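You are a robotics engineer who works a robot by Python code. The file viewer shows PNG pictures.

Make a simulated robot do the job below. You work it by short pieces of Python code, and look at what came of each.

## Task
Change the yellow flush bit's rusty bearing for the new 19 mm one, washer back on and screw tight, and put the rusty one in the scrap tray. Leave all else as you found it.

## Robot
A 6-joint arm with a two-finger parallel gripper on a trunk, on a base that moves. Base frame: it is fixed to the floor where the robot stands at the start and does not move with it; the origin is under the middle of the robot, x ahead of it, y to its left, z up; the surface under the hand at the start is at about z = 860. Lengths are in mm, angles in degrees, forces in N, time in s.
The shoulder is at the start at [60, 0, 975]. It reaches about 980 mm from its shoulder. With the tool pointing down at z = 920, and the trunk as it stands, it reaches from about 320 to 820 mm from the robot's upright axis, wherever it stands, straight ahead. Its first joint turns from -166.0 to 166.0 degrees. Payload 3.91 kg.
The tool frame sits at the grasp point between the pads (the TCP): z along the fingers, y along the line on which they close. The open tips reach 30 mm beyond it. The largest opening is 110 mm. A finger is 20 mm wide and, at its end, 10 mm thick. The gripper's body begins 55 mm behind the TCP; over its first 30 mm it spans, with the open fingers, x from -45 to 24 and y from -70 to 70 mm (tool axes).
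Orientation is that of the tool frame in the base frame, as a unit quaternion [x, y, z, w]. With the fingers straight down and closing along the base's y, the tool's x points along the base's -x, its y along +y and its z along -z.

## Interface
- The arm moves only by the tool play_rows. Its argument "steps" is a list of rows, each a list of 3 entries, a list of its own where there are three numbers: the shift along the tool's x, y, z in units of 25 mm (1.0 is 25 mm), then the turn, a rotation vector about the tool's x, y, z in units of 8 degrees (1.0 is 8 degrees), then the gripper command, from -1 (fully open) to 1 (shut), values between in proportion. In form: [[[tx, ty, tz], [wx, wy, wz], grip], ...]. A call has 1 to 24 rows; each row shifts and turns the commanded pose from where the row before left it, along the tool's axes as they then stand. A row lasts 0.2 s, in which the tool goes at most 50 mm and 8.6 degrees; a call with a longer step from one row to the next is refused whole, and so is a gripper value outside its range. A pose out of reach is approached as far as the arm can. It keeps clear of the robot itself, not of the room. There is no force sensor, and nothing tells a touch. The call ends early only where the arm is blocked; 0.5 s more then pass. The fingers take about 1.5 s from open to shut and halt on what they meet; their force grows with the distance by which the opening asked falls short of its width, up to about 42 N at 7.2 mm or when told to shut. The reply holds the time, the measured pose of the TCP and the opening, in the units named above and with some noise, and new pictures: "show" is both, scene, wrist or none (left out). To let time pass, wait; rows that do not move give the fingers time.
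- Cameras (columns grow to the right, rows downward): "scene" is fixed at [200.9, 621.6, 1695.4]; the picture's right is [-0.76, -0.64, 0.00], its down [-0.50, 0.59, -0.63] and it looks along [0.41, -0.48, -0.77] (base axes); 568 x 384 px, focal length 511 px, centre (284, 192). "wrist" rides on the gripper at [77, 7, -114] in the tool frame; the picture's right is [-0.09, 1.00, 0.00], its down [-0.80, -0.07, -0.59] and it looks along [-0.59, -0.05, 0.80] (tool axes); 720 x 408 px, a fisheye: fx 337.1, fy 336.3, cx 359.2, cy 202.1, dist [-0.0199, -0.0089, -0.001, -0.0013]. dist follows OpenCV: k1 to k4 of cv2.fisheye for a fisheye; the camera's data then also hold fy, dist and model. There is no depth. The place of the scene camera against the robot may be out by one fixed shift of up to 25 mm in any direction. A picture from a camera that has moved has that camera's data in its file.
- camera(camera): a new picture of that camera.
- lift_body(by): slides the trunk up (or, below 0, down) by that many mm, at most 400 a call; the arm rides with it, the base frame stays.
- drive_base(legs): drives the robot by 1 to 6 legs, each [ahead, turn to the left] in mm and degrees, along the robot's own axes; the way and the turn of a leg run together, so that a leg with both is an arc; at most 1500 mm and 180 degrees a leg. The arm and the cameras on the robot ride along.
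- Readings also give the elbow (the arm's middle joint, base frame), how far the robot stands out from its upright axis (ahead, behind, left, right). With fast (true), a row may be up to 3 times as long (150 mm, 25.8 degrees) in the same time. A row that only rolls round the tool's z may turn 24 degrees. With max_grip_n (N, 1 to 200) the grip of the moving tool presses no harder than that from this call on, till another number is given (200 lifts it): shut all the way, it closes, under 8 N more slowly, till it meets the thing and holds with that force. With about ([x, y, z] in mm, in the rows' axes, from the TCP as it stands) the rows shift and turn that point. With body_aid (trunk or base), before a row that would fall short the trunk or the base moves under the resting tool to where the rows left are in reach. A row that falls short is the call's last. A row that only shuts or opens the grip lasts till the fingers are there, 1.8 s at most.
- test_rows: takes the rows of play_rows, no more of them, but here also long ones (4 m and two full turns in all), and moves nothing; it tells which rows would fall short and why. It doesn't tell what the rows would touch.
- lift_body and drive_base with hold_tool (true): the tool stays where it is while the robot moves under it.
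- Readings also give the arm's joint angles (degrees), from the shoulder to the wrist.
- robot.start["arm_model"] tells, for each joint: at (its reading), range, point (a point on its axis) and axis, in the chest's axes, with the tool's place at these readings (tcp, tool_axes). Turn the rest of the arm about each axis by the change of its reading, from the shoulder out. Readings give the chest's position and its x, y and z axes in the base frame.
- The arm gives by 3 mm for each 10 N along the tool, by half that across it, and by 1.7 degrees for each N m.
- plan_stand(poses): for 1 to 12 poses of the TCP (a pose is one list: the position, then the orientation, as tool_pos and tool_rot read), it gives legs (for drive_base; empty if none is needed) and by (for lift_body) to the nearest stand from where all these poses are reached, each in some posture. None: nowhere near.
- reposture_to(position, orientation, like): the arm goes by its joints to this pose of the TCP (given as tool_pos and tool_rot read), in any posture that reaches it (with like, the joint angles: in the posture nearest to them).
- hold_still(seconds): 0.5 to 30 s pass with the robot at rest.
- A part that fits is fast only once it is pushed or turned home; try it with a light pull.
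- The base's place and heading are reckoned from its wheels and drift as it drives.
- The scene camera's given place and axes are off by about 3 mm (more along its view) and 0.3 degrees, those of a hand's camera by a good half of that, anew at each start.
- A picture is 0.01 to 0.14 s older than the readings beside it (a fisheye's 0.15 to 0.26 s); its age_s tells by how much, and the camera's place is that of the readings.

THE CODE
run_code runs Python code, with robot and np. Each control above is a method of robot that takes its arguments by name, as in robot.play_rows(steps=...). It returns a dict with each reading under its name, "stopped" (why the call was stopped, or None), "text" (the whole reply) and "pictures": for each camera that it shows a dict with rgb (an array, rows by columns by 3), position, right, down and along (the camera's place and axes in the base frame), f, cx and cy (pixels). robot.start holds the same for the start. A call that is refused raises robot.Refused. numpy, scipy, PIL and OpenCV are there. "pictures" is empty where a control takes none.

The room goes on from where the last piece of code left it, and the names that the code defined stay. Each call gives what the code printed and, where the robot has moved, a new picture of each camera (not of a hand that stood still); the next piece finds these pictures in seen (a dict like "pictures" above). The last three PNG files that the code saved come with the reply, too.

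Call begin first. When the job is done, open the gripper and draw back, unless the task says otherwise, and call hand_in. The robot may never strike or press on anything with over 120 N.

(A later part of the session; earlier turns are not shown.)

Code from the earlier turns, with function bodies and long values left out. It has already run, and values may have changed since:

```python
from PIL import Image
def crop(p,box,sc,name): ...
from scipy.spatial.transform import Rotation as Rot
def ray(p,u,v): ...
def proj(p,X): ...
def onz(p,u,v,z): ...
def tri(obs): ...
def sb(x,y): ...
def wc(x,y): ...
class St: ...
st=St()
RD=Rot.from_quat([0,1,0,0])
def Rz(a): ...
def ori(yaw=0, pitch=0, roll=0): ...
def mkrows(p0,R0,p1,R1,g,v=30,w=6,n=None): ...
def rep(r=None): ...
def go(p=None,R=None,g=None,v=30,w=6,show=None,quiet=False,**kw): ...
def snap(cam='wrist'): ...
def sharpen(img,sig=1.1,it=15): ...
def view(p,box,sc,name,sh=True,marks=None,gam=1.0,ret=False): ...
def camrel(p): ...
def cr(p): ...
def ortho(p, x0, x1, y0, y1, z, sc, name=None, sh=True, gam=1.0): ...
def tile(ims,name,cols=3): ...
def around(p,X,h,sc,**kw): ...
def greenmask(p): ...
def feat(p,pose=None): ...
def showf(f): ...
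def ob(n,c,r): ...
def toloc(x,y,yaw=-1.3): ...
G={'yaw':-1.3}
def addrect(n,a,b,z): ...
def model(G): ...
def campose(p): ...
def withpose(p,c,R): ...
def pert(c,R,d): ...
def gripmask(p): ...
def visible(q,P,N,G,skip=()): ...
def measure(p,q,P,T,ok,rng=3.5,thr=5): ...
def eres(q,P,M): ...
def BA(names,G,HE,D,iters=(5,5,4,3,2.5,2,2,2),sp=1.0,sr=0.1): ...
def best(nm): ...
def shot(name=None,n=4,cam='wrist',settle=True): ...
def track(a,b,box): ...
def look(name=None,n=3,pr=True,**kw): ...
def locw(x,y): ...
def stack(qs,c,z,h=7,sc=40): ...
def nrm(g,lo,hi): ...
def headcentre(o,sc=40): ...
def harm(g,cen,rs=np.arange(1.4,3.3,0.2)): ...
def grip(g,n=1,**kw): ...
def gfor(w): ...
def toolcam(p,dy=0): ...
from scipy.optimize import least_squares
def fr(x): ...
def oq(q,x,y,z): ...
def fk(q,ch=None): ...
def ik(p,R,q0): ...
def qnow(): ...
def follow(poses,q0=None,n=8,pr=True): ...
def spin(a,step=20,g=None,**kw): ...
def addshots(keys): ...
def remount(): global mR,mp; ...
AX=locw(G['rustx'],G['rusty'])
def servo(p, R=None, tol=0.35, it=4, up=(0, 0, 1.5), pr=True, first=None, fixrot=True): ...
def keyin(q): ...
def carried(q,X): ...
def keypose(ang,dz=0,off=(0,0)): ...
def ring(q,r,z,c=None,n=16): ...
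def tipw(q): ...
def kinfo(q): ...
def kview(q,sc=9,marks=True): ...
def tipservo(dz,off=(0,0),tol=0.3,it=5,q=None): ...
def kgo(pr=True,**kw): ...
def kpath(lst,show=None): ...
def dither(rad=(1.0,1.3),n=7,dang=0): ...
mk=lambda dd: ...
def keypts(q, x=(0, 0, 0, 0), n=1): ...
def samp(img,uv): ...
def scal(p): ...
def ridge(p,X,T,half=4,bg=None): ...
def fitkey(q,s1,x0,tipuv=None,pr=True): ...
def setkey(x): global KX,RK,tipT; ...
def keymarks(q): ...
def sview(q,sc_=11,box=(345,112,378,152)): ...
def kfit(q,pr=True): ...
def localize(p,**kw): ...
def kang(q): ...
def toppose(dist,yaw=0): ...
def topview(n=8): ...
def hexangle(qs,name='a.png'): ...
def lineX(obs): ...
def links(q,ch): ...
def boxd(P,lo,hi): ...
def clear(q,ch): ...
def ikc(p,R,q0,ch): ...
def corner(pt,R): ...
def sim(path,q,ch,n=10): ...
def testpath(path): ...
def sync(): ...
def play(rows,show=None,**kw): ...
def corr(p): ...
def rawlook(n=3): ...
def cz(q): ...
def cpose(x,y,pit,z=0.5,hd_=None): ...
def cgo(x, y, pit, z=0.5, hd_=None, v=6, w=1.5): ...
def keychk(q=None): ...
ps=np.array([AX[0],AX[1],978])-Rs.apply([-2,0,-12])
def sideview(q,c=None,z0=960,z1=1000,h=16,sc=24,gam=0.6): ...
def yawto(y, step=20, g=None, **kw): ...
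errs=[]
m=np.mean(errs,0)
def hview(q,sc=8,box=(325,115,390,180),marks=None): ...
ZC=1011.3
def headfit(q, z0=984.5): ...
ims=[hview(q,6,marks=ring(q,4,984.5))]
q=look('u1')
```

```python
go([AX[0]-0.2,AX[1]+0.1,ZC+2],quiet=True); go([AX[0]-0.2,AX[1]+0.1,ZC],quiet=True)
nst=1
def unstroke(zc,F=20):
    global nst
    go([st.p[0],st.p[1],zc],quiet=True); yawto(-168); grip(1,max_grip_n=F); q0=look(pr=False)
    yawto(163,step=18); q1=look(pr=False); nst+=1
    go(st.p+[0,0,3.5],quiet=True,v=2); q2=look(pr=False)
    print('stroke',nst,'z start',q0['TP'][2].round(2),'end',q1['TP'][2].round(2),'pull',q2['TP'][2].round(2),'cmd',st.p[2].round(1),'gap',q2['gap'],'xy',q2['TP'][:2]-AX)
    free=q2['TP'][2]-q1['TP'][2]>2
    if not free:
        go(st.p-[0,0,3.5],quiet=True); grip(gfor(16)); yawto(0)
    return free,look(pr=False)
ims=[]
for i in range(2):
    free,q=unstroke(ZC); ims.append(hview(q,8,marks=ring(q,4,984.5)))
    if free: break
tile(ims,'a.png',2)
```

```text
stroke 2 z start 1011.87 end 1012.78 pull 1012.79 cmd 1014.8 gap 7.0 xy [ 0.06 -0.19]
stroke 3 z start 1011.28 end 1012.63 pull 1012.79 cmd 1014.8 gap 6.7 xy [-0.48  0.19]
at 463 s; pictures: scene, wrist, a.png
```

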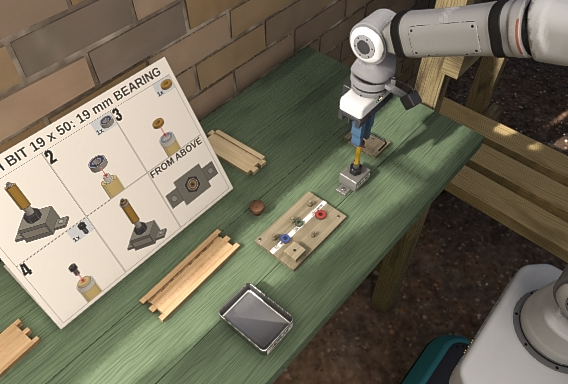

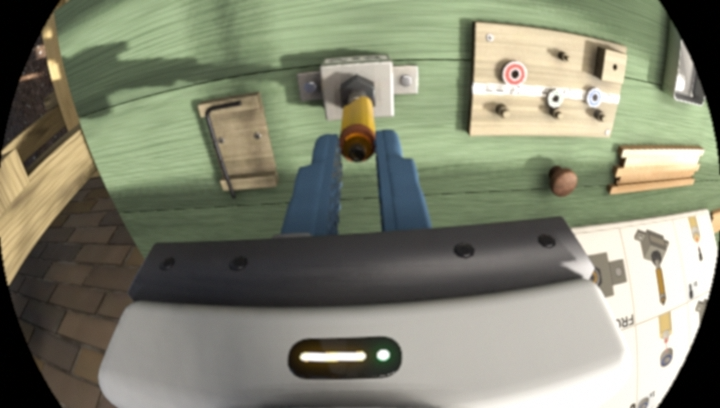

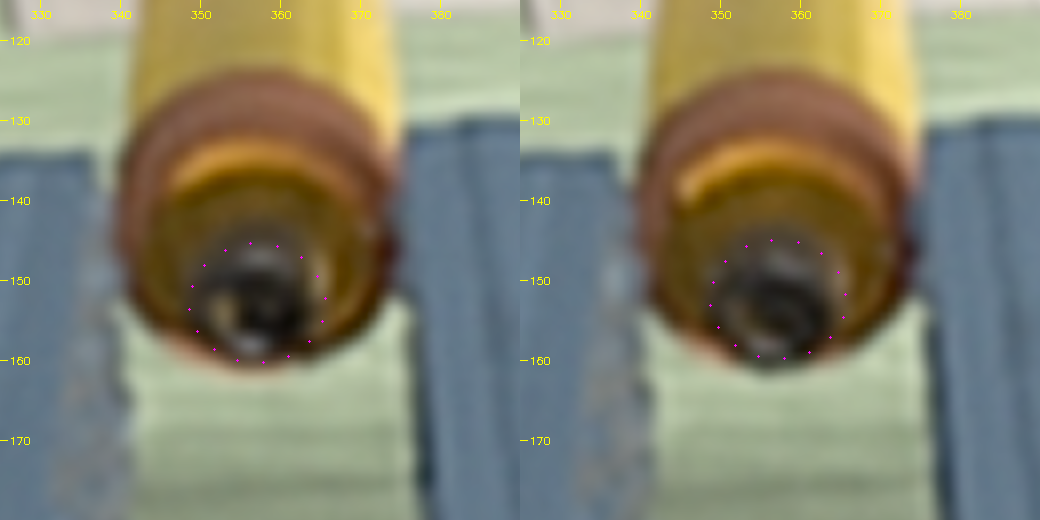

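```python
ims=[]
for i in range(6):
    free,q=unstroke(ZC+0.73*(nst-3),F=15); ims.append(hview(q,6,marks=ring(q,4,984.5+0.73*nst)))
    if free: break
tile(ims,'a.png',3)
```

```text
stroke 4 z start 1011.52 end 1012.33 pull 1012.85 cmd 1014.8 gap 7.4 xy [-0.17 -0.23]
stroke 5 z start 1012.78 end 1014.03 pull 1014.0 cmd 1015.5 gap 7.0 xy [-0.26  0.04]
stroke 6 z start 1013.63 end 1014.22 pull 1016.99 cmd 1016.3 gap 7.7 xy [-0.5   0.82]
at 501 s; pictures: scene, wrist, a.png
```

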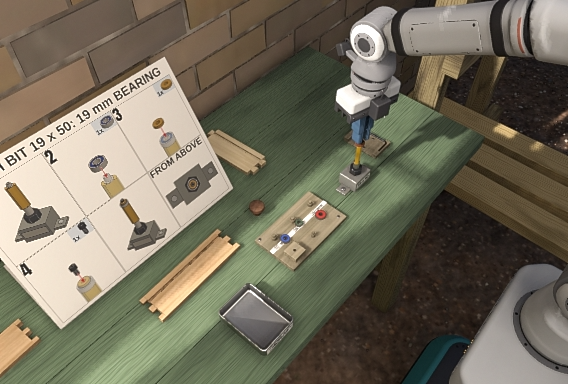

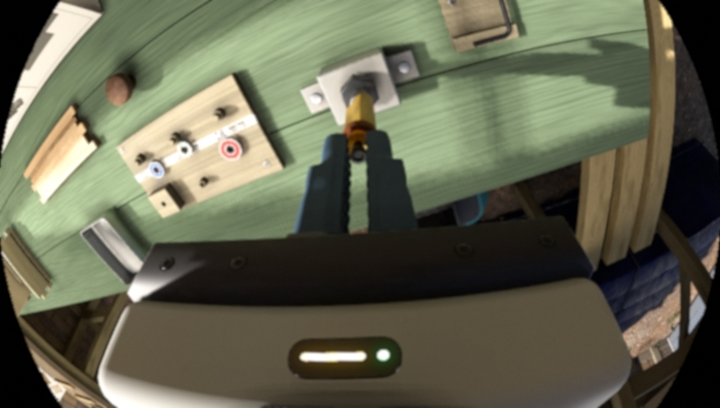

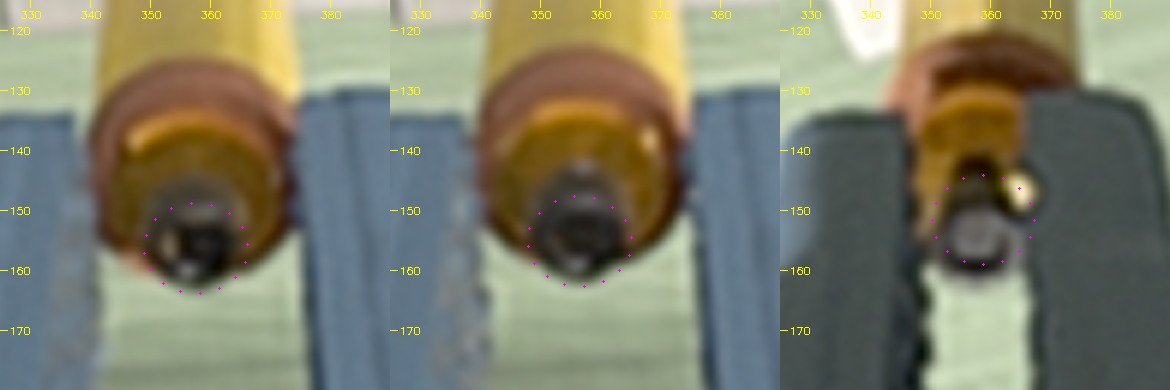

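```python
ims=[]
go(st.p+[0,0,5],v=1.7,quiet=True); q=look(); ims.append(hview(q,7,(325,100,390,180)))
go(st.p+[0,0,20],v=4,quiet=True); q=look('sh0'); ims.append(hview(q,7,(325,100,390,180)))
yawto(0,step=10); q=look('sh1'); ims.append(hview(q,7,(325,100,390,180)))
tile(ims,'a.png',3)
sc=scal(shot(None,n=6,cam='scene')); view(sc,(340,105,385,160),14,'b.png',sh=False,gam=0.7)
```

```text
true-cmd [-1.   -0.22  1.78] [ 0.   -0.25 -0.31] read-cmd [0.1  0.09 0.74] n 285 gap 7.7
true-cmd [-0.49 -0.18  0.93] [-0.01 -0.29 -0.31] read-cmd [ 0.2   0.09 -0.76] n 289 gap 7.7
true-cmd [-0.04  1.14  0.85] [ 0.   -0.16 -0.23] read-cmd [0.2  1.29 0.34] n 325 gap 7.7
at 509 s; pictures: scene, wrist, a.png, b.png
```

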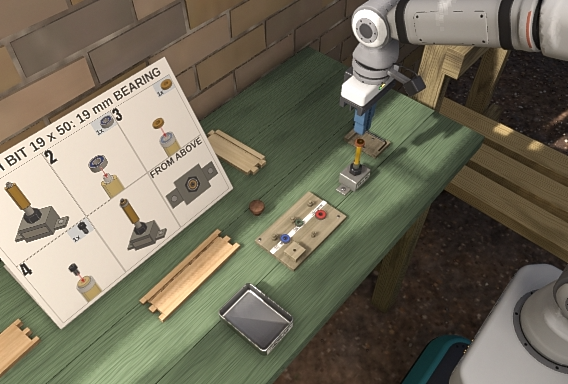

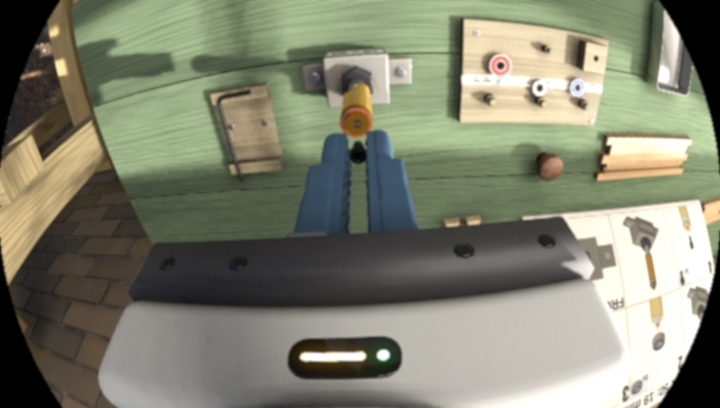

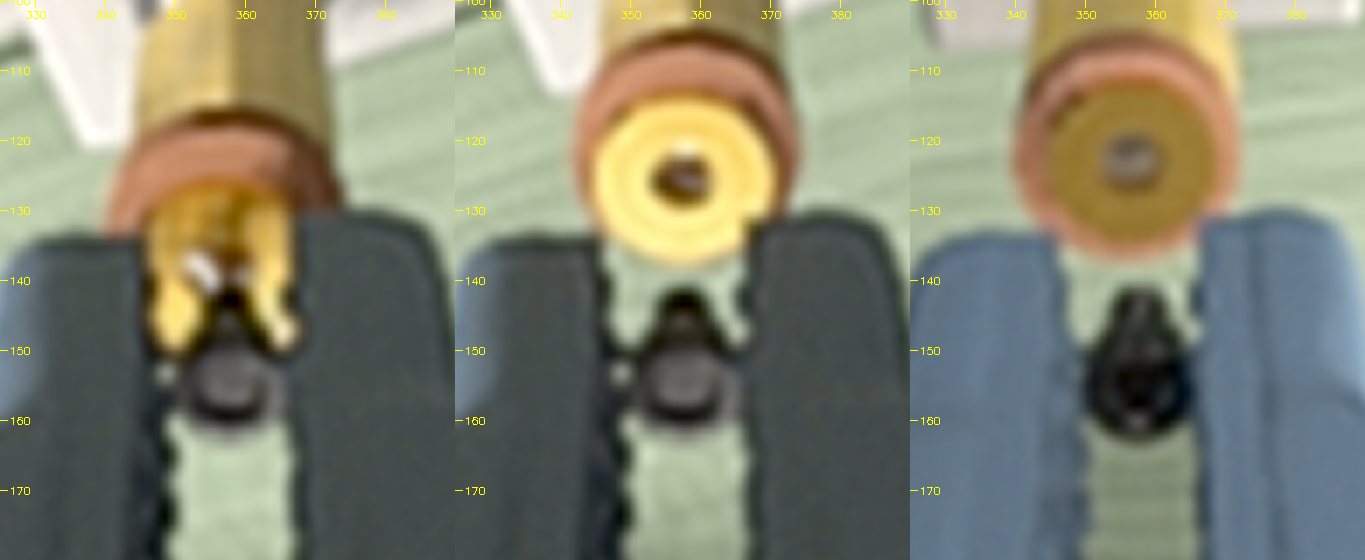

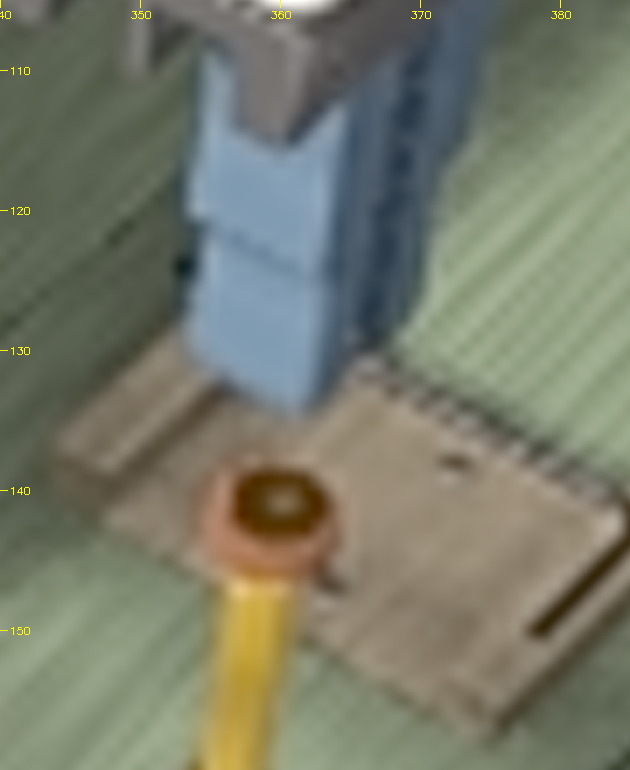

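```python
tq=toolcam(q)
print('head',onz(tq,357.5,155.2,25.4),'tip for z=37,38',onz(tq,357.3,144.7,37),onz(tq,357.3,144.7,38))
SCR=onz(tq,357.5,155.2,25.4)
HOLE=locw(G['holex'],G['holey']); ZK=G['Kz']; print(HOLE,ZK)
SKIP={'rust'}
go([530,100,1040],v=15,quiet=True); go([HOLE[0],HOLE[1],960],v=15,quiet=True)
def partservo(xy,z,P,tol=0.3,it=6,q=None):
    # bring the held part's axis (P, tool frame) over xy, with the TCP at height z
    q=q or look(pr=False)
    for i in range(it+1):
        e=np.r_[np.array(xy)-(q['TP']+q['TR'].apply(P))[:2],z-q['TP'][2]]
        if (np.abs(e[:2]).max()<tol and abs(e[2])<0.8) or i==it: break
        tgt=st.p+e
        if np.linalg.norm(e)<1.2: go(tgt+[0,0,2.3],quiet=True)
        go(tgt,quiet=True,v=8); q=look(pr=False)
    print('part err',-e,'its',i,'gap',q['gap'],'n',q['nM']); return q
def pinfo(q,xy,P): print('part off',(q['TP']+q['TR'].apply(P))[:2]-xy,'TCP z',q['TP'][2].round(2),'cmd z',q['cp'][2].round(2),'gap',q['gap'])
q=partservo(HOLE,ZK+38+8,SCR,tol=0.6); i1=hview(q,7,(325,100,390,180),marks=ring(q,2.7,ZK,HOLE))
q=partservo(HOLE,ZK+38+2,SCR,q=q); i2=hview(q,7,(325,100,390,180),marks=ring(q,2.7,ZK,HOLE))
tile([i1,i2],'a.png',2)
```

```text
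head [ 0.11 -0.1  25.4 ] tip for z=37,38 [-0.16 -0.26 37.  ] [-0.66 -0.31 38.  ]
[512.59 213.65] 882.0515481457697
part err [ 0.23 -0.04 -0.14] its 2 gap 7.7 n 205
part err [ 0.25 -0.94  0.2 ] its 6 gap 7.7 n 205
at 526 s; pictures: scene, wrist, a.png
```

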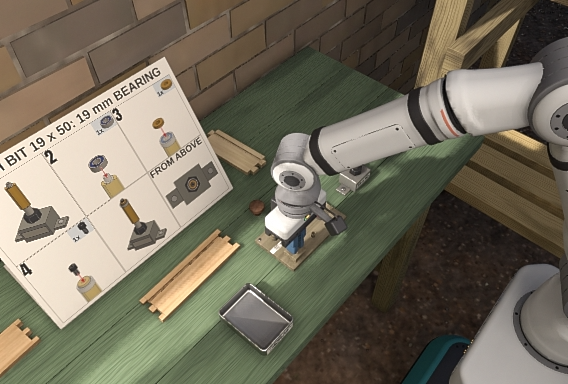

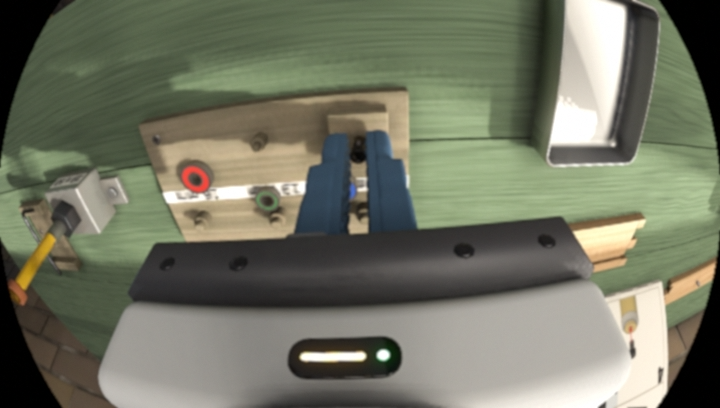

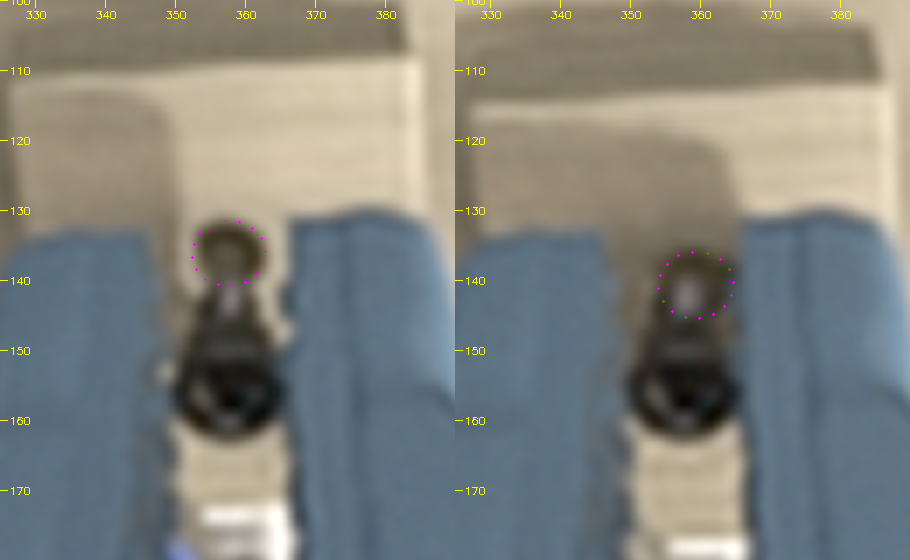

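```python
def partservo(xy,z,P,tol=0.3,it=12,q=None,log=False):
    q=q or look(pr=False); offs=[]
    for i in range(it+1):
        cur=np.r_[(q['TP']+q['TR'].apply(P))[:2],q['TP'][2]]; T=np.r_[xy,z]; e=T-cur; offs.append(cur-st.p)
        if log: print('   cmd',st.p-T,'err',-e)
        if (np.linalg.norm(e[:2])<tol*(1+0.06*i) and abs(e[2])<0.8) or i==it: break
        w=0.6**np.arange(len(offs))[::-1]; tgt=T-(w@np.array(offs))/w.sum()
        if np.linalg.norm(tgt-st.p)<1.2: go(tgt+[0,0,2.3],quiet=True)
        go(tgt,quiet=True,v=8); q=look(pr=False,n=2)
    print('part err',-e,'its',i,'gap',q['gap'],'n',q['nM']); return q
q=partservo(HOLE,ZK+38+1,SCR,q=q,tol=0.35,log=True); ims=[hview(q,6,(325,110,390,175),marks=ring(q,2.7,ZK,HOLE))]
for dz in (2.5,2.5):
    go(st.p-[0,0,dz],quiet=True); q=look(pr=False); pinfo(q,HOLE,SCR); ims.append(hview(q,6,(325,110,390,175),marks=ring(q,2.7,ZK,HOLE)))
tile(ims,'a.png',3)
```

```text
cmd [-1.8  -0.54  0.51] err [ 0.25 -0.94  1.2 ]
   cmd [-2.05  0.41 -0.69] err [-0.6   0.48 -0.11]
   cmd [-1.68  0.11 -0.62] err [0.5  0.96 1.15]
   cmd [-1.94 -0.38 -1.21] err [ 0.42 -0.64  1.19]
   cmd [-2.13 -0.09 -1.76] err [ 0.1   0.31 -1.48]
   cmd [-2.17 -0.22 -1.12] err [ 0.12  0.46 -0.64]
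   cmd [-2.22 -0.42 -0.85] err [-0.49 -0.21  0.01]
   cmd [-2.02 -0.33 -0.85] err [-0.12 -0.04  0.02]
part err [-0.12 -0.04  0.02] its 7 gap 7.7 n 204
part off [-0.05  0.03] TCP z 918.57 cmd z 917.7 gap 7.7
part off [0.01 0.16] TCP z 916.04 cmd z 915.2 gap 7.7
at 538 s; pictures: scene, wrist, a.png
```

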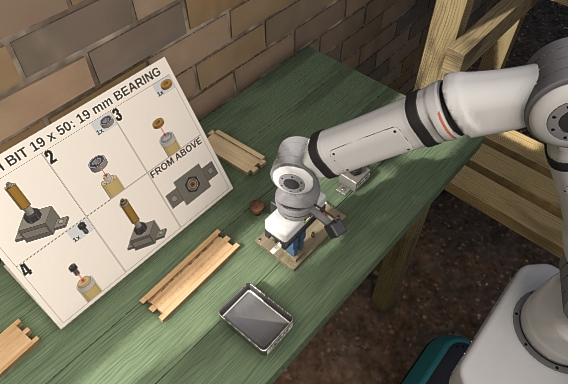

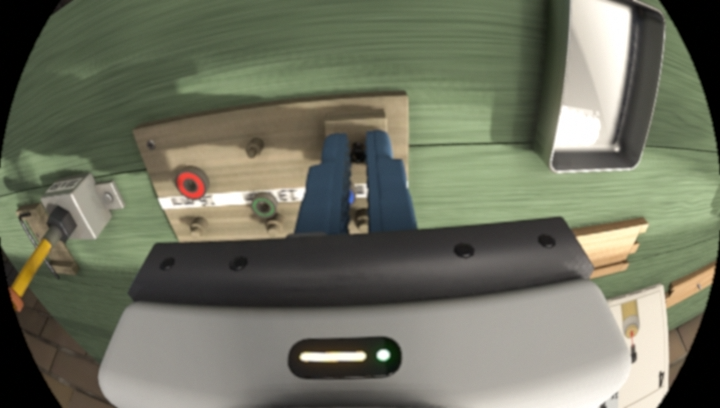

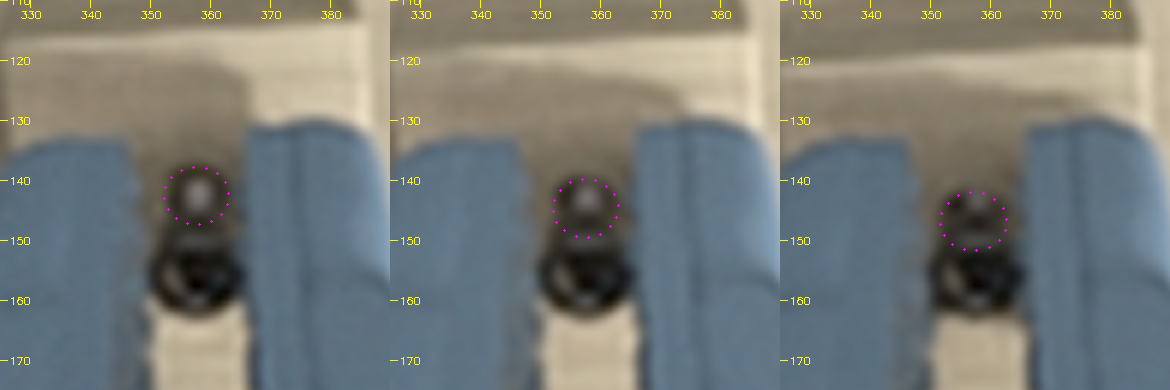

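```python
go(st.p-[0,0,2.8],quiet=True); q=look(pr=False); pinfo(q,HOLE,SCR); ims=[hview(q,6,(325,110,390,175),marks=ring(q,2.7,ZK,HOLE))]
grip(gfor(20)); q=look(pr=False); ims.append(hview(q,6,(325,110,390,175),marks=ring(q,4,ZK+4.5,HOLE)))
go(st.p+[0,0,15],v=6,quiet=True); q=look('scrpark'); ims.append(hview(q,6,(325,110,390,175),marks=ring(q,4,ZK+4.5,HOLE)))
tile(ims,'a.png',3)
SKIP={'rust','hole'}
go([520,160,935],g=gfor(40),quiet=True); q=look('peg0')
Image.fromarray(around(q,[511,157.5,873],25,12,gam=0.7)).save('b.png')
```

```text
part off [0.13 0.22] TCP z 913.56 cmd z 912.4 gap 7.7
true-cmd [1.88 0.52 0.6 ] [-0.05 -0.12 -0.22] read-cmd [2.03 0.38 1.4 ] n 206 gap 19.5
true-cmd [1.99 0.46 1.61] [ 0.   -0.12 -0.22] read-cmd [1.3 0.9 1.6] n 229 gap 40.4
at 542 s; pictures: scene, wrist, a.png, b.png
```

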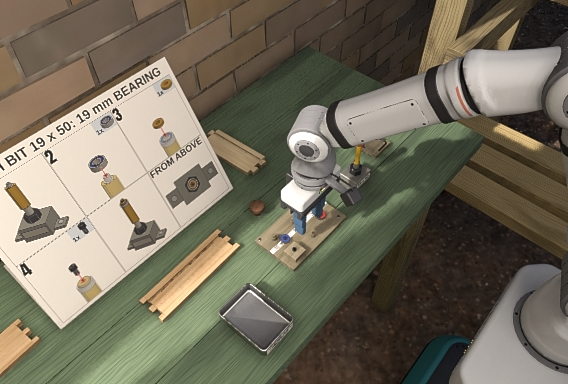

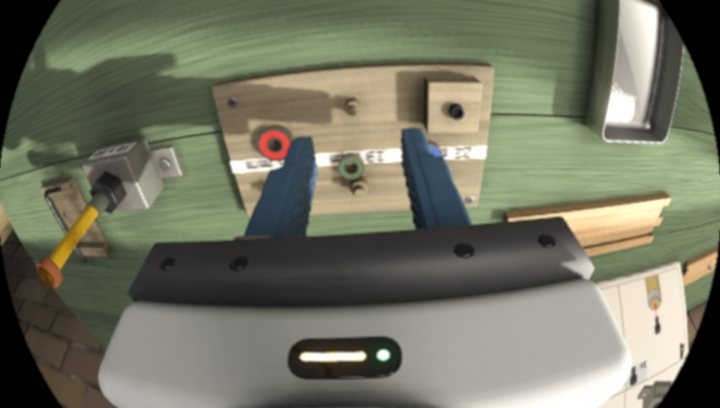

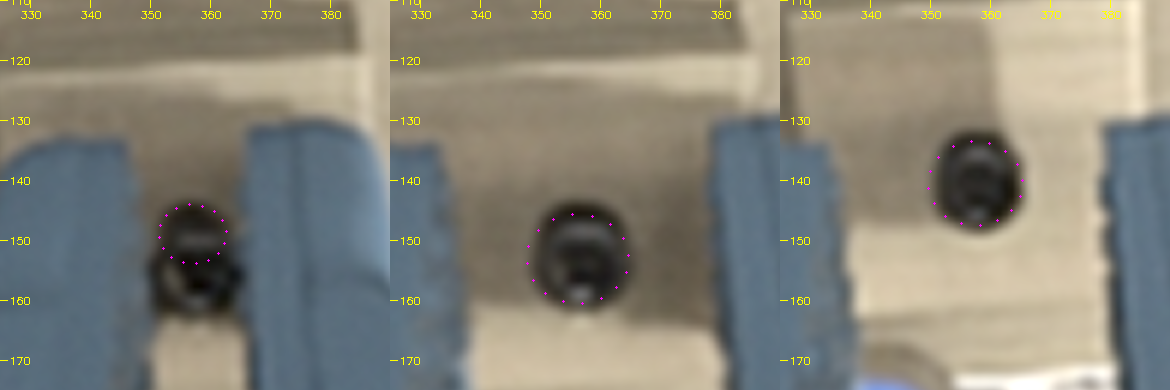

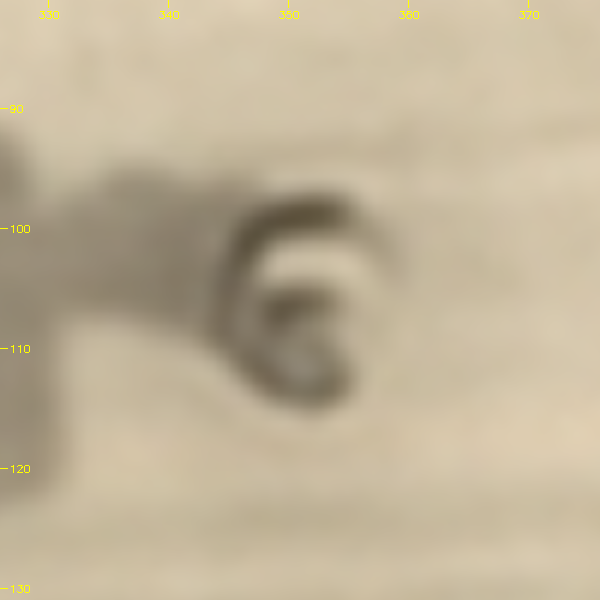

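```python
go([520,140,1040],v=25,quiet=True); go([AX[0],AX[1],1035],v=25,g=gfor(26),quiet=True)
SKIP={'hole'}
q=look('w0'); 
def circfit(q,c,z,r,rng=3.0,arc=None,n=48,fitr=True,fitz=False,thr=3):
    # centre (and radius) of a level circle from its edge in the picture
    x=np.array([c[0],c[1],r],float); a=np.arange(n)*2*np.pi/n; T=np.c_[-np.sin(a),np.cos(a),0*a]
    mk=lambda x: np.c_[x[0]+x[2]*np.cos(a),x[1]+x[2]*np.sin(a),np.full(n,z)]
    v=np.array(c[:2])-q['position'][:2]; v/=np.linalg.norm(v); ok=np.ones(n,bool) if arc is None else (np.c_[np.cos(a),np.sin(a)]@v>arc)
    p=dict(q); p['gm']=np.zeros((408,720),bool)
    for rg in (rng,2,1.5,1.5):
        M=measure(p,q,mk(x),T,ok,rg,thr)
        x=least_squares(lambda x:np.r_[eres(q,mk(x),M),(x[2]-r)/(1 if fitr else 0.02)],x,loss='soft_l1').x
    return x,len(M),np.median(abs(eres(q,mk(x),M)*M[:,5])).round(2)
w=circfit(q,AX,979.8,7,arc=-0.3); h=circfit(q,AX,979.8,2.3); b=circfit(q,AX,976.8,9.5,arc=-0.3); print(w,h,b,sep='\n')
i1=hview(q,8,(325,95,390,160),marks=np.vstack([ring(q,w[0][2],979.8,w[0][:2],24),ring(q,h[0][2],979.8,h[0][:2],12)]))
WC=w[0][:2]
q=partservo(WC,1010.6,np.array([0,0,29.]),tol=0.5)
go(st.p+[0,0,1007.9-q['TP'][2]],quiet=True); q=look(pr=False); pinfo(q,WC,np.array([0,0,29.]))
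tile([i1,hview(q,8)],'a.png',2)
```

```text
true-cmd [ 1.32 -0.71 -0.05] [-0.16  0.08 -0.19] read-cmd [ 1.9  -1.11  0.3 ] n 323 gap 26.2
(array([534.28, -17.16,   9.08]), 29, np.float64(0.24))
(array([535.34, -16.54,   2.64]), 48, np.float64(0.06))
(array([535.55, -17.24,   9.3 ]), 28, np.float64(0.16))
part err [0.03 0.39 0.36] its 3 gap 26.2 n 315
part off [-0.41  1.3 ] TCP z 1007.53 cmd z 1006.61 gap 26.2
at 553 s; pictures: scene, wrist, a.png
```

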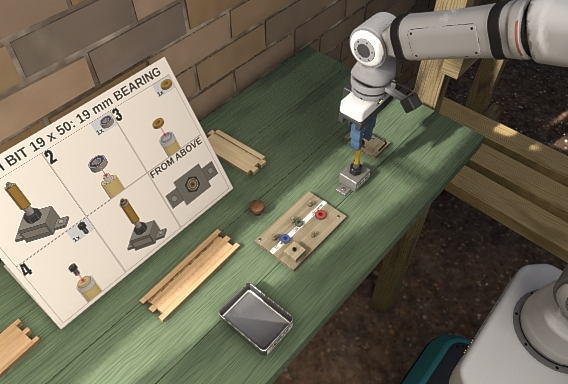

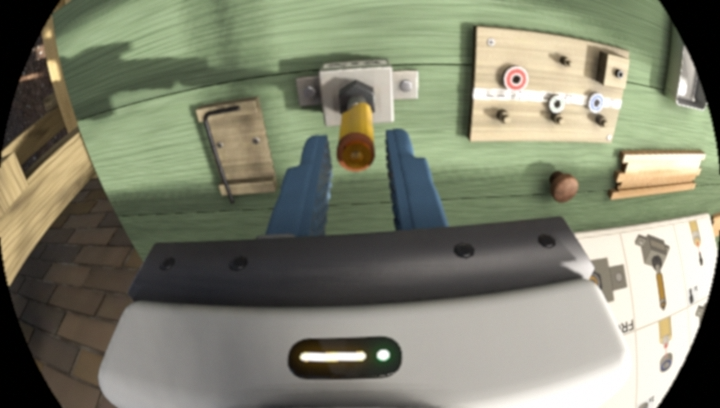

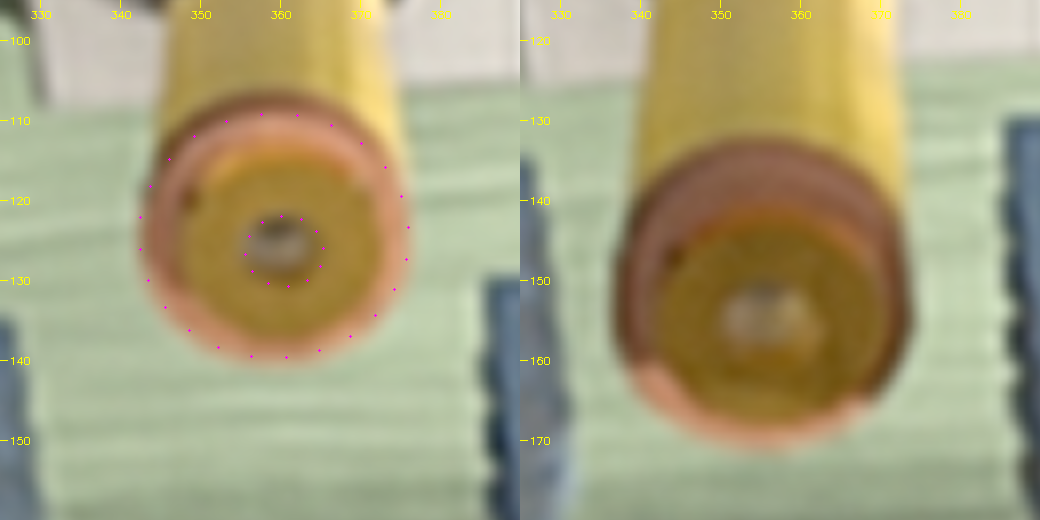

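```python
WC=h[0][:2]+[0.1,0]; P0=np.array([0,-0.1,29.])
for k in range(4):
    q=partservo(WC,1008.0,P0,tol=0.5,q=q if k==0 else None)
    if 1007.65<q['TP'][2]<1008.3: break
    go(st.p+[0,0,2],quiet=True); go(st.p+[0,0,-2+1008.0-q['TP'][2]],quiet=True)
pinfo(q,WC,P0)
if 1007.6<q['TP'][2]<1008.4:
    grip(1,max_grip_n=8); q=look('w1'); pinfo(q,WC,P0); ims=[hview(q,7)]; zgw=q['TP'][2]
    if q['gap']<15:
        go(st.p+[0,0,6],v=2,quiet=True); go(st.p+[0,0,22],v=5,quiet=True); q=look('w2'); ims.append(hview(q,7,(325,100,390,180)))
    tile(ims,'a.png',2)
```

```text
part err [ 0.12 -0.23 -0.53] its 4 gap 26.2 n 314
part err [ 0.37 -0.17  0.39] its 0 gap 26.2 n 313
part err [ 0.31 -0.33  0.48] its 0 gap 26.2 n 315
part err [ 0.06 -0.28  0.3 ] its 0 gap 26.2 n 313
part off [ 0.06 -0.28] TCP z 1008.3 cmd z 1006.64 gap 26.2
true-cmd [ 1.18 -2.96  1.74] [-0.32 -0.28 -0.22] read-cmd [ 2.18 -1.37  1.36] n 310 gap 12.6
part off [-0.29 -3.11] TCP z 1008.08 cmd z 1006.34 gap 12.6
true-cmd [ 1.28 -0.81  1.27] [-0.02 -0.23 -0.16] read-cmd [ 1.78 -1.57  0.86] n 313 gap 12.5
at 569 s; pictures: scene, wrist, a.png
```

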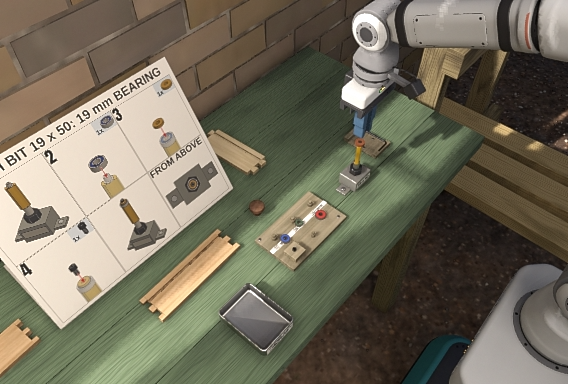

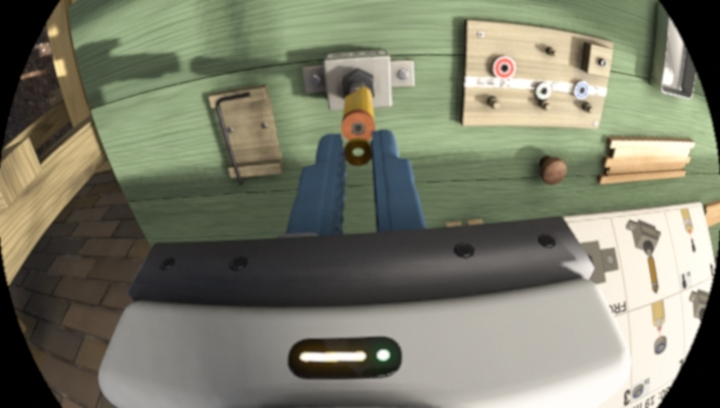

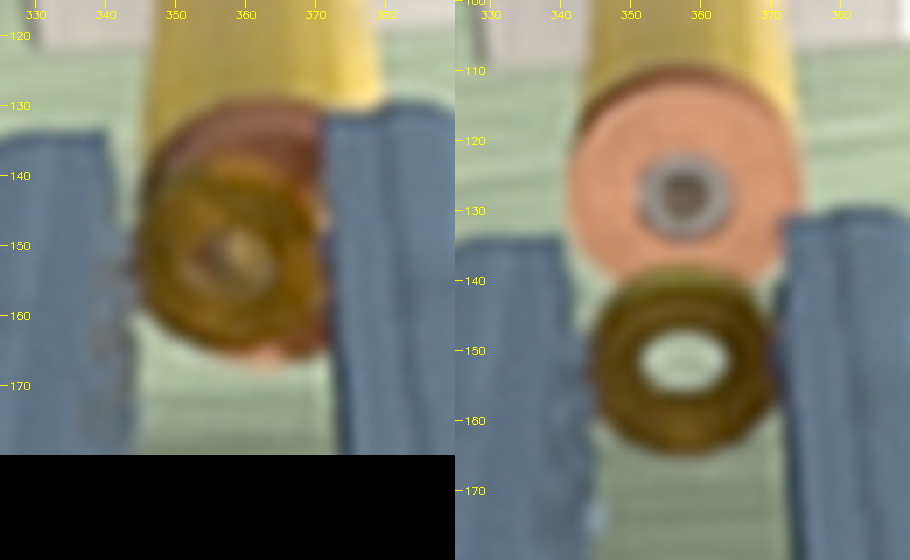

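```python
post=circfit(q,AX,976.7,3.5,rng=2); hole=circfit(q,AX,976.7,1.8,rng=2); print(post,hole)
WP=np.array([503,128.]); ZB=G['Bz']
go([520,90,1035],v=10,quiet=True); go([WP[0],WP[1],915],v=12,quiet=True)
q=partservo(WP,904,P0,tol=1.0); ims=[hview(q,7)]
go(st.p+[0,0,901.5-q['TP'][2]],quiet=True); q=look(pr=False); pinfo(q,WP,P0)
for i in range(3):
    z0=q['TP'][2]; go(st.p+[0,0,-1.2],quiet=True); q=look(pr=False); pinfo(q,WP,P0)
    if q['TP'][2]<899.7 or z0-q['TP'][2]<0.3: break
ims.append(hview(q,7)); tile(ims,'a.png',2)
```

```text
(array([536.49, -17.43,   3.93]), 41, np.float64(0.16)) (array([535.82, -17.38,   1.83]), 48, np.float64(0.07))
part err [ 0.48  0.25 -0.61] its 2 gap 12.5 n 187
part off [0.41 0.08] TCP z 901.67 cmd z 901.28 gap 12.5
part off [0.5  0.08] TCP z 900.4 cmd z 900.08 gap 12.5
part off [0.1  0.89] TCP z 899.92 cmd z 898.88 gap 12.5
part off [0.38 0.55] TCP z 899.88 cmd z 897.68 gap 12.5
at 582 s; pictures: scene, wrist, a.png
```

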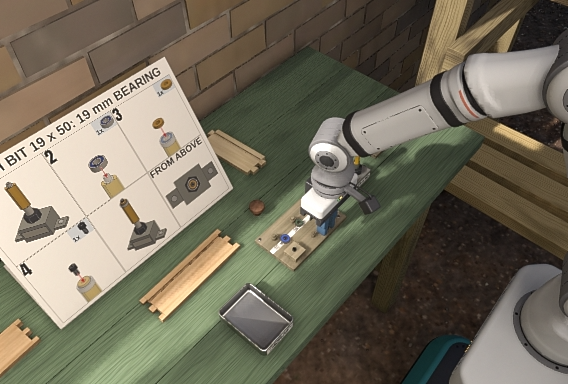

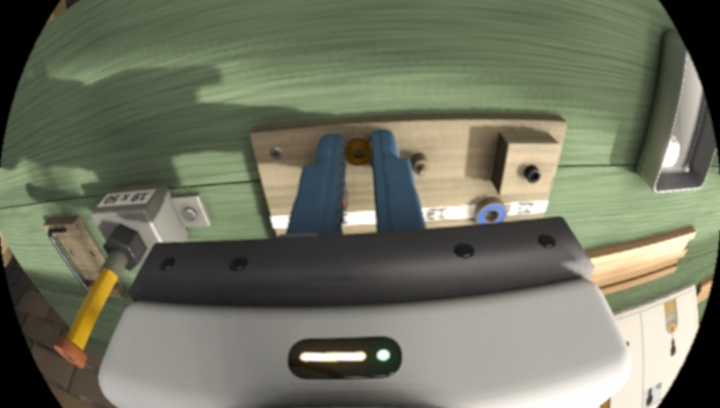

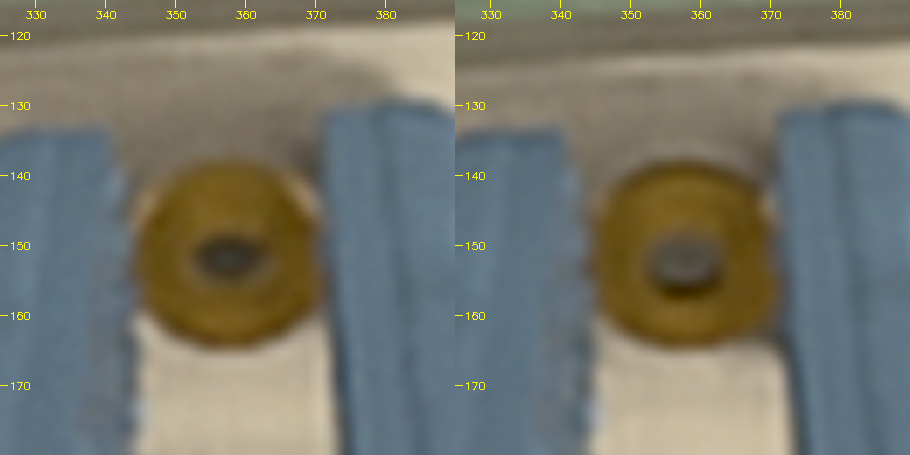

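```python
go(st.p+[0,0,1.3],quiet=True); grip(gfor(21)); go(st.p+[0,0,20],v=6,quiet=True); q=look('w3'); ims=[hview(q,6,(325,100,390,180))]
go([515,110,1040],v=25,quiet=True); go([AX[0],AX[1],1025],v=25,g=gfor(30),quiet=True)
q=look('r0'); hole=circfit(q,AX,976.7,1.8,rng=2); b=circfit(q,AX,976.7,9.5,arc=-0.2); print(hole,b); ims.append(hview(q,6,(325,100,390,180),marks=ring(q,1.8,976.7,hole[0][:2],8)))
AXH=hole[0][:2]
q=partservo(AXH,1003,P0,tol=0.5,q=q); ims.append(hview(q,6,(325,100,390,180)))
grip(1,max_grip_n=15); q=look('r1'); pinfo(q,AXH,P0); ims.append(hview(q,6,(325,100,390,180)))
for i in range(3):
    go(st.p+[0,0,2.5],quiet=True); q=look(pr=False); pinfo(q,AXH,P0)
ims.append(hview(q,6,(325,100,390,180))); tile(ims,'a.png',3)
```

```text
true-cmd [1.92 0.81 0.88] [ 0.02 -0.13 -0.15] read-cmd [1.5  1.14 1.42] n 196 gap 20.5
true-cmd [0.52 0.59 2.81] [ 0.02 -0.19 -0.18] read-cmd [-0.2   1.79  3.1 ] n 316 gap 29.7
(array([536.85, -17.61,   1.86]), 39, np.float64(0.51)) (array([535.99, -17.27,   9.26]), 27, np.float64(0.09))
part err [-0.27 -0.13 -0.22] its 6 gap 29.7 n 311
true-cmd [1.56 0.34 1.23] [-0.01 -0.16 -0.2 ] read-cmd [1.05 0.79 1.73] n 311 gap 17.9
part off [ 0.14 -0.05] TCP z 1003.2 cmd z 1001.97 gap 17.9
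part off [ 0.21 -0.11] TCP z 1004.9 cmd z 1004.47 gap 17.9
part off [ 0.38 -0.12] TCP z 1007.37 cmd z 1006.97 gap 17.9
part off [-0.15 -0.38] TCP z 1010.42 cmd z 1009.47 gap 17.9
at 603 s; pictures: scene, wrist, a.png
```

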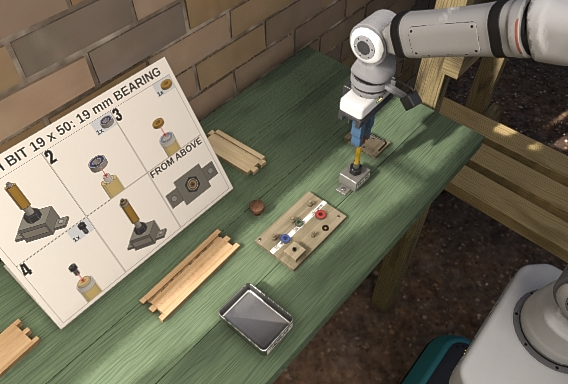

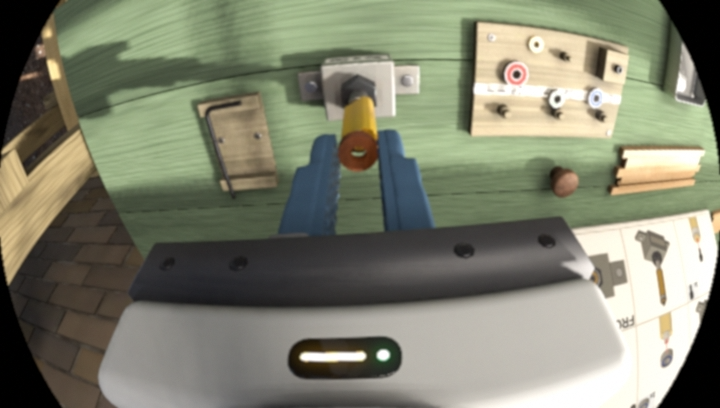

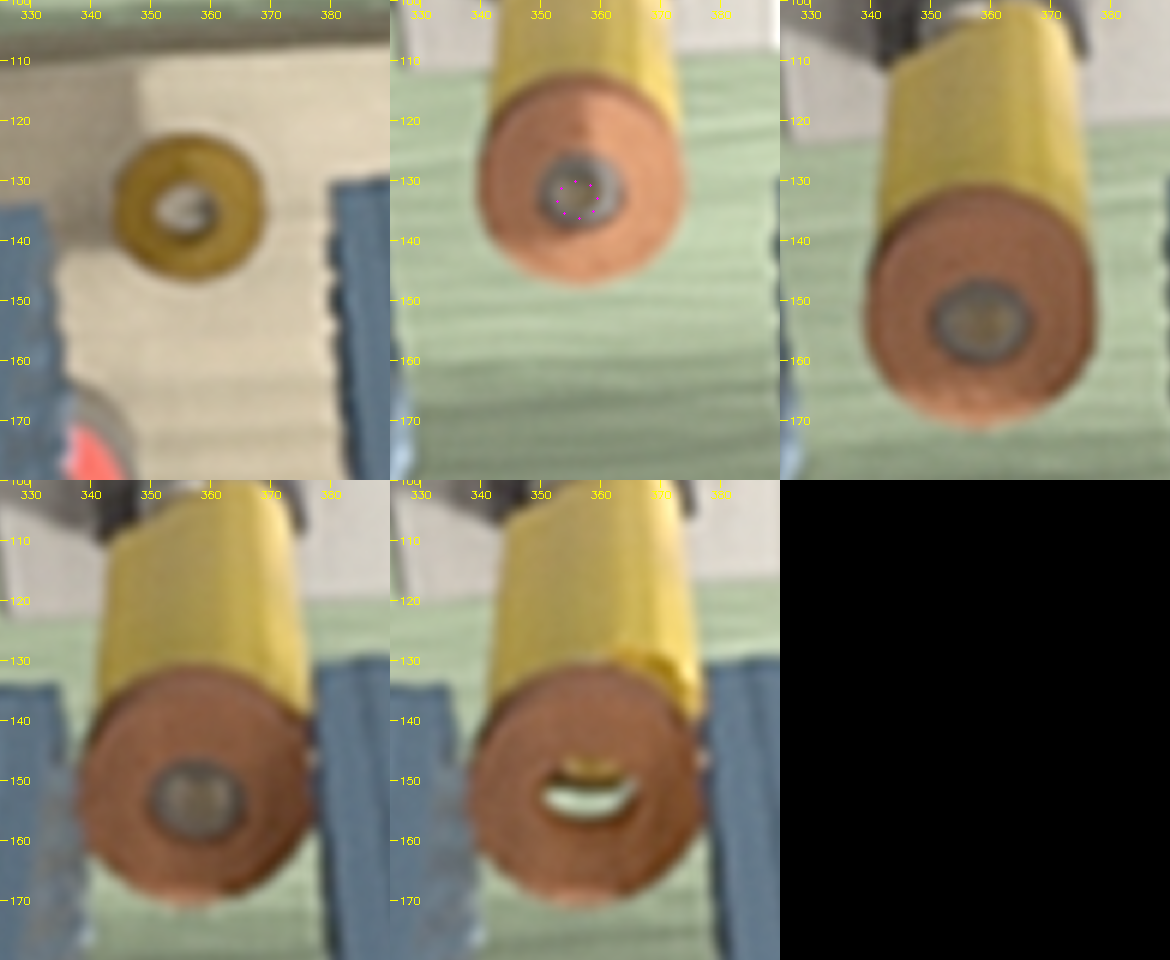

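```python
SKIP={'hole','rust'}
go(st.p+[0,0,30],v=6,quiet=True); q=look('post0'); i1=hview(q,9,(330,90,385,145),marks=np.vstack([ring(q,3.5,976.5),ring(q,1.8,976.5,n=8)]))
go([500,150,1040],v=15,quiet=True); go([420,340,1000],v=15,quiet=True); q=look('tray0')
Image.fromarray(i1).save('a.png'); view(q,(200,60,560,240),3.5,'b.png',gam=0.8)
s1=scal(seen['scene']) 
for u,v in [(249,283),(292.5,320),(266.5,352),(219.5,312.5)]: print(onz(s1,u,v,880))
```

```text
true-cmd [1.35 0.68 0.22] [ 0.02 -0.16 -0.2 ] read-cmd [0.65 0.99 0.63] n 314 gap 17.9
true-cmd [4.51 1.78 0.64] [-0.01 -0.11 -0.18] read-cmd [ 4.6  2.1 -0.4] n 244 gap 17.9
[529.33 315.89 880.  ]
[424.32 319.82 880.  ]
[420.76 390.52 880.  ]
[528.95 390.84 880.  ]
at 611 s; pictures: scene, wrist, a.png, b.png
```

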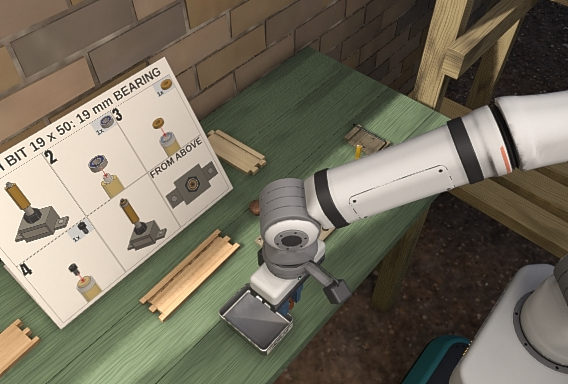

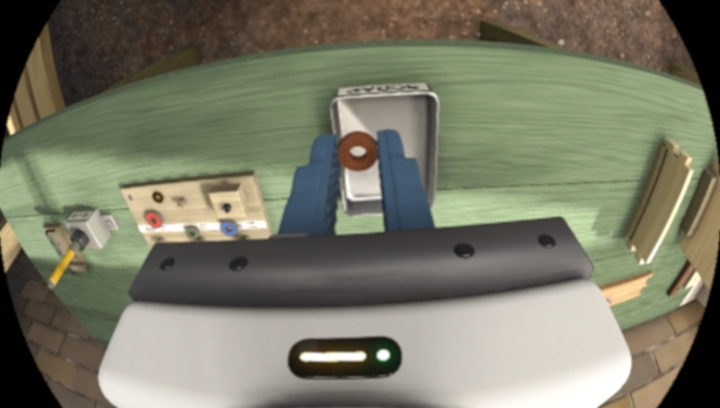

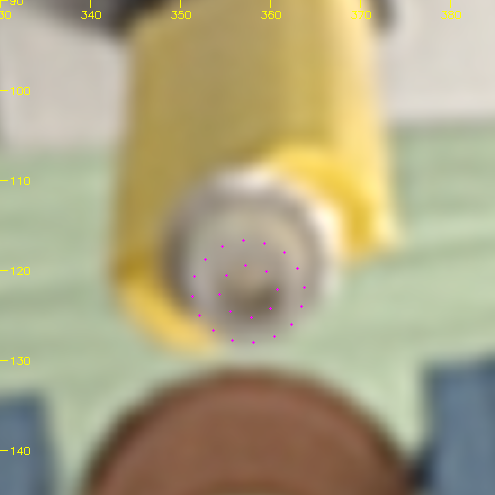

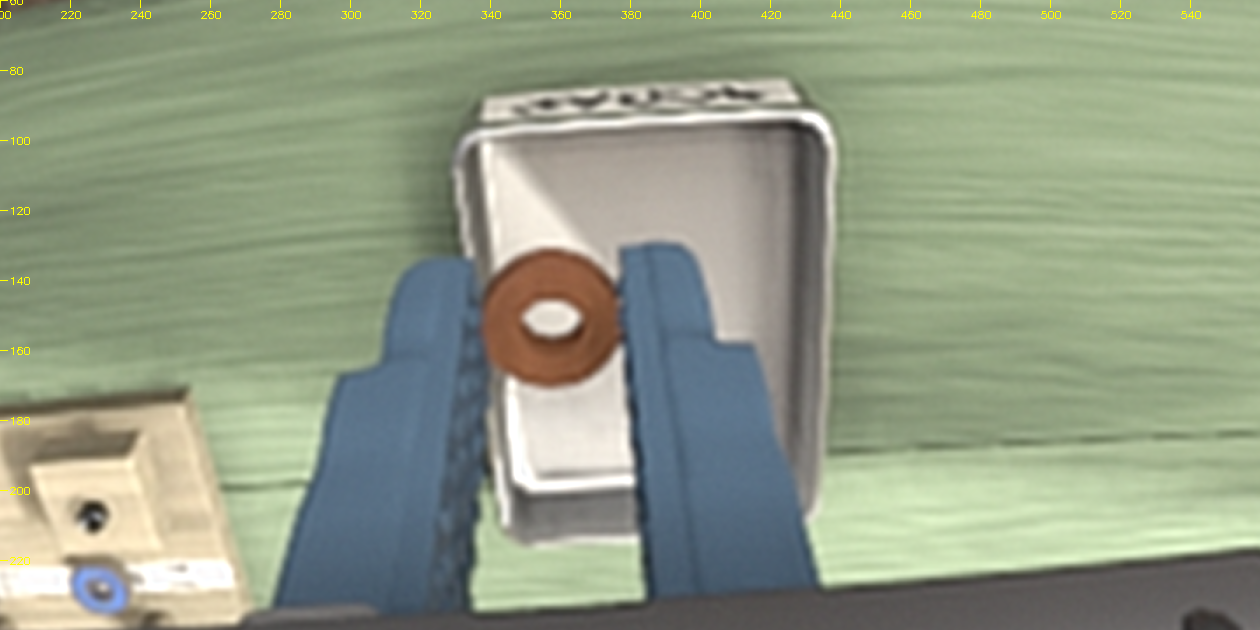

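```python
cs=[onz(q,u,v,884) for u,v in [(330,97),(438,91),(434,208),(345,216)]]; print(np.array(cs)); TC=np.mean(cs,0)[:2]
off=q['TP']-st.p
go([TC[0]-off[0],TC[1]-off[1],930],v=15,quiet=True); q=look(); print(q['TP']); ims=[view(q,(260,20,460,235),3,None,ret=True)]
go(st.p+[TC[0]-q['TP'][0],TC[1]-q['TP'][1],898-q['TP'][2]],v=6,quiet=True); q=look(pr=False); print(q['TP'])
for i in range(4):
    z0=q['TP'][2]; go(st.p+[0,0,-1.3],quiet=True); q=look(pr=False); print(q['TP'],st.p[2])
    if z0-q['TP'][2]<0.4 or q['TP'][2]<893.5: break
go(st.p+[0,0,1.2],quiet=True); grip(gfor(27)); go(st.p+[0,0,50],v=10,quiet=True); q=look('tray1'); ims.append(view(q,(260,20,460,235),3,None,ret=True)); tile(ims,'a.png',2)
```

```text
[[424.27 321.77 884.  ]
 [425.41 399.15 884.  ]
 [531.41 398.51 884.  ]
 [532.91 320.12 884.  ]]
true-cmd [ 3.79  0.22 -0.52] [ 0.01 -0.08 -0.13] read-cmd [ 4.11  0.69 -1.2 ] n 216 gap 17.9
[477.78 358.33 929.48]
[478.81 361.32 897.87]
[478.74 361.66 896.72] 897.2199063697298
[478.69 362.42 896.18] 895.9199063697298
[478.51 360.86 894.97] 894.6199063697298
[479.12 361.26 894.59] 893.3199063697299
true-cmd [ 4.13  2.27 -0.29] [-0.03 -0.12 -0.19] read-cmd [ 4.69  2.94 -0.72] n 247 gap 26.7
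at 622 s; pictures: scene, wrist, a.png
```

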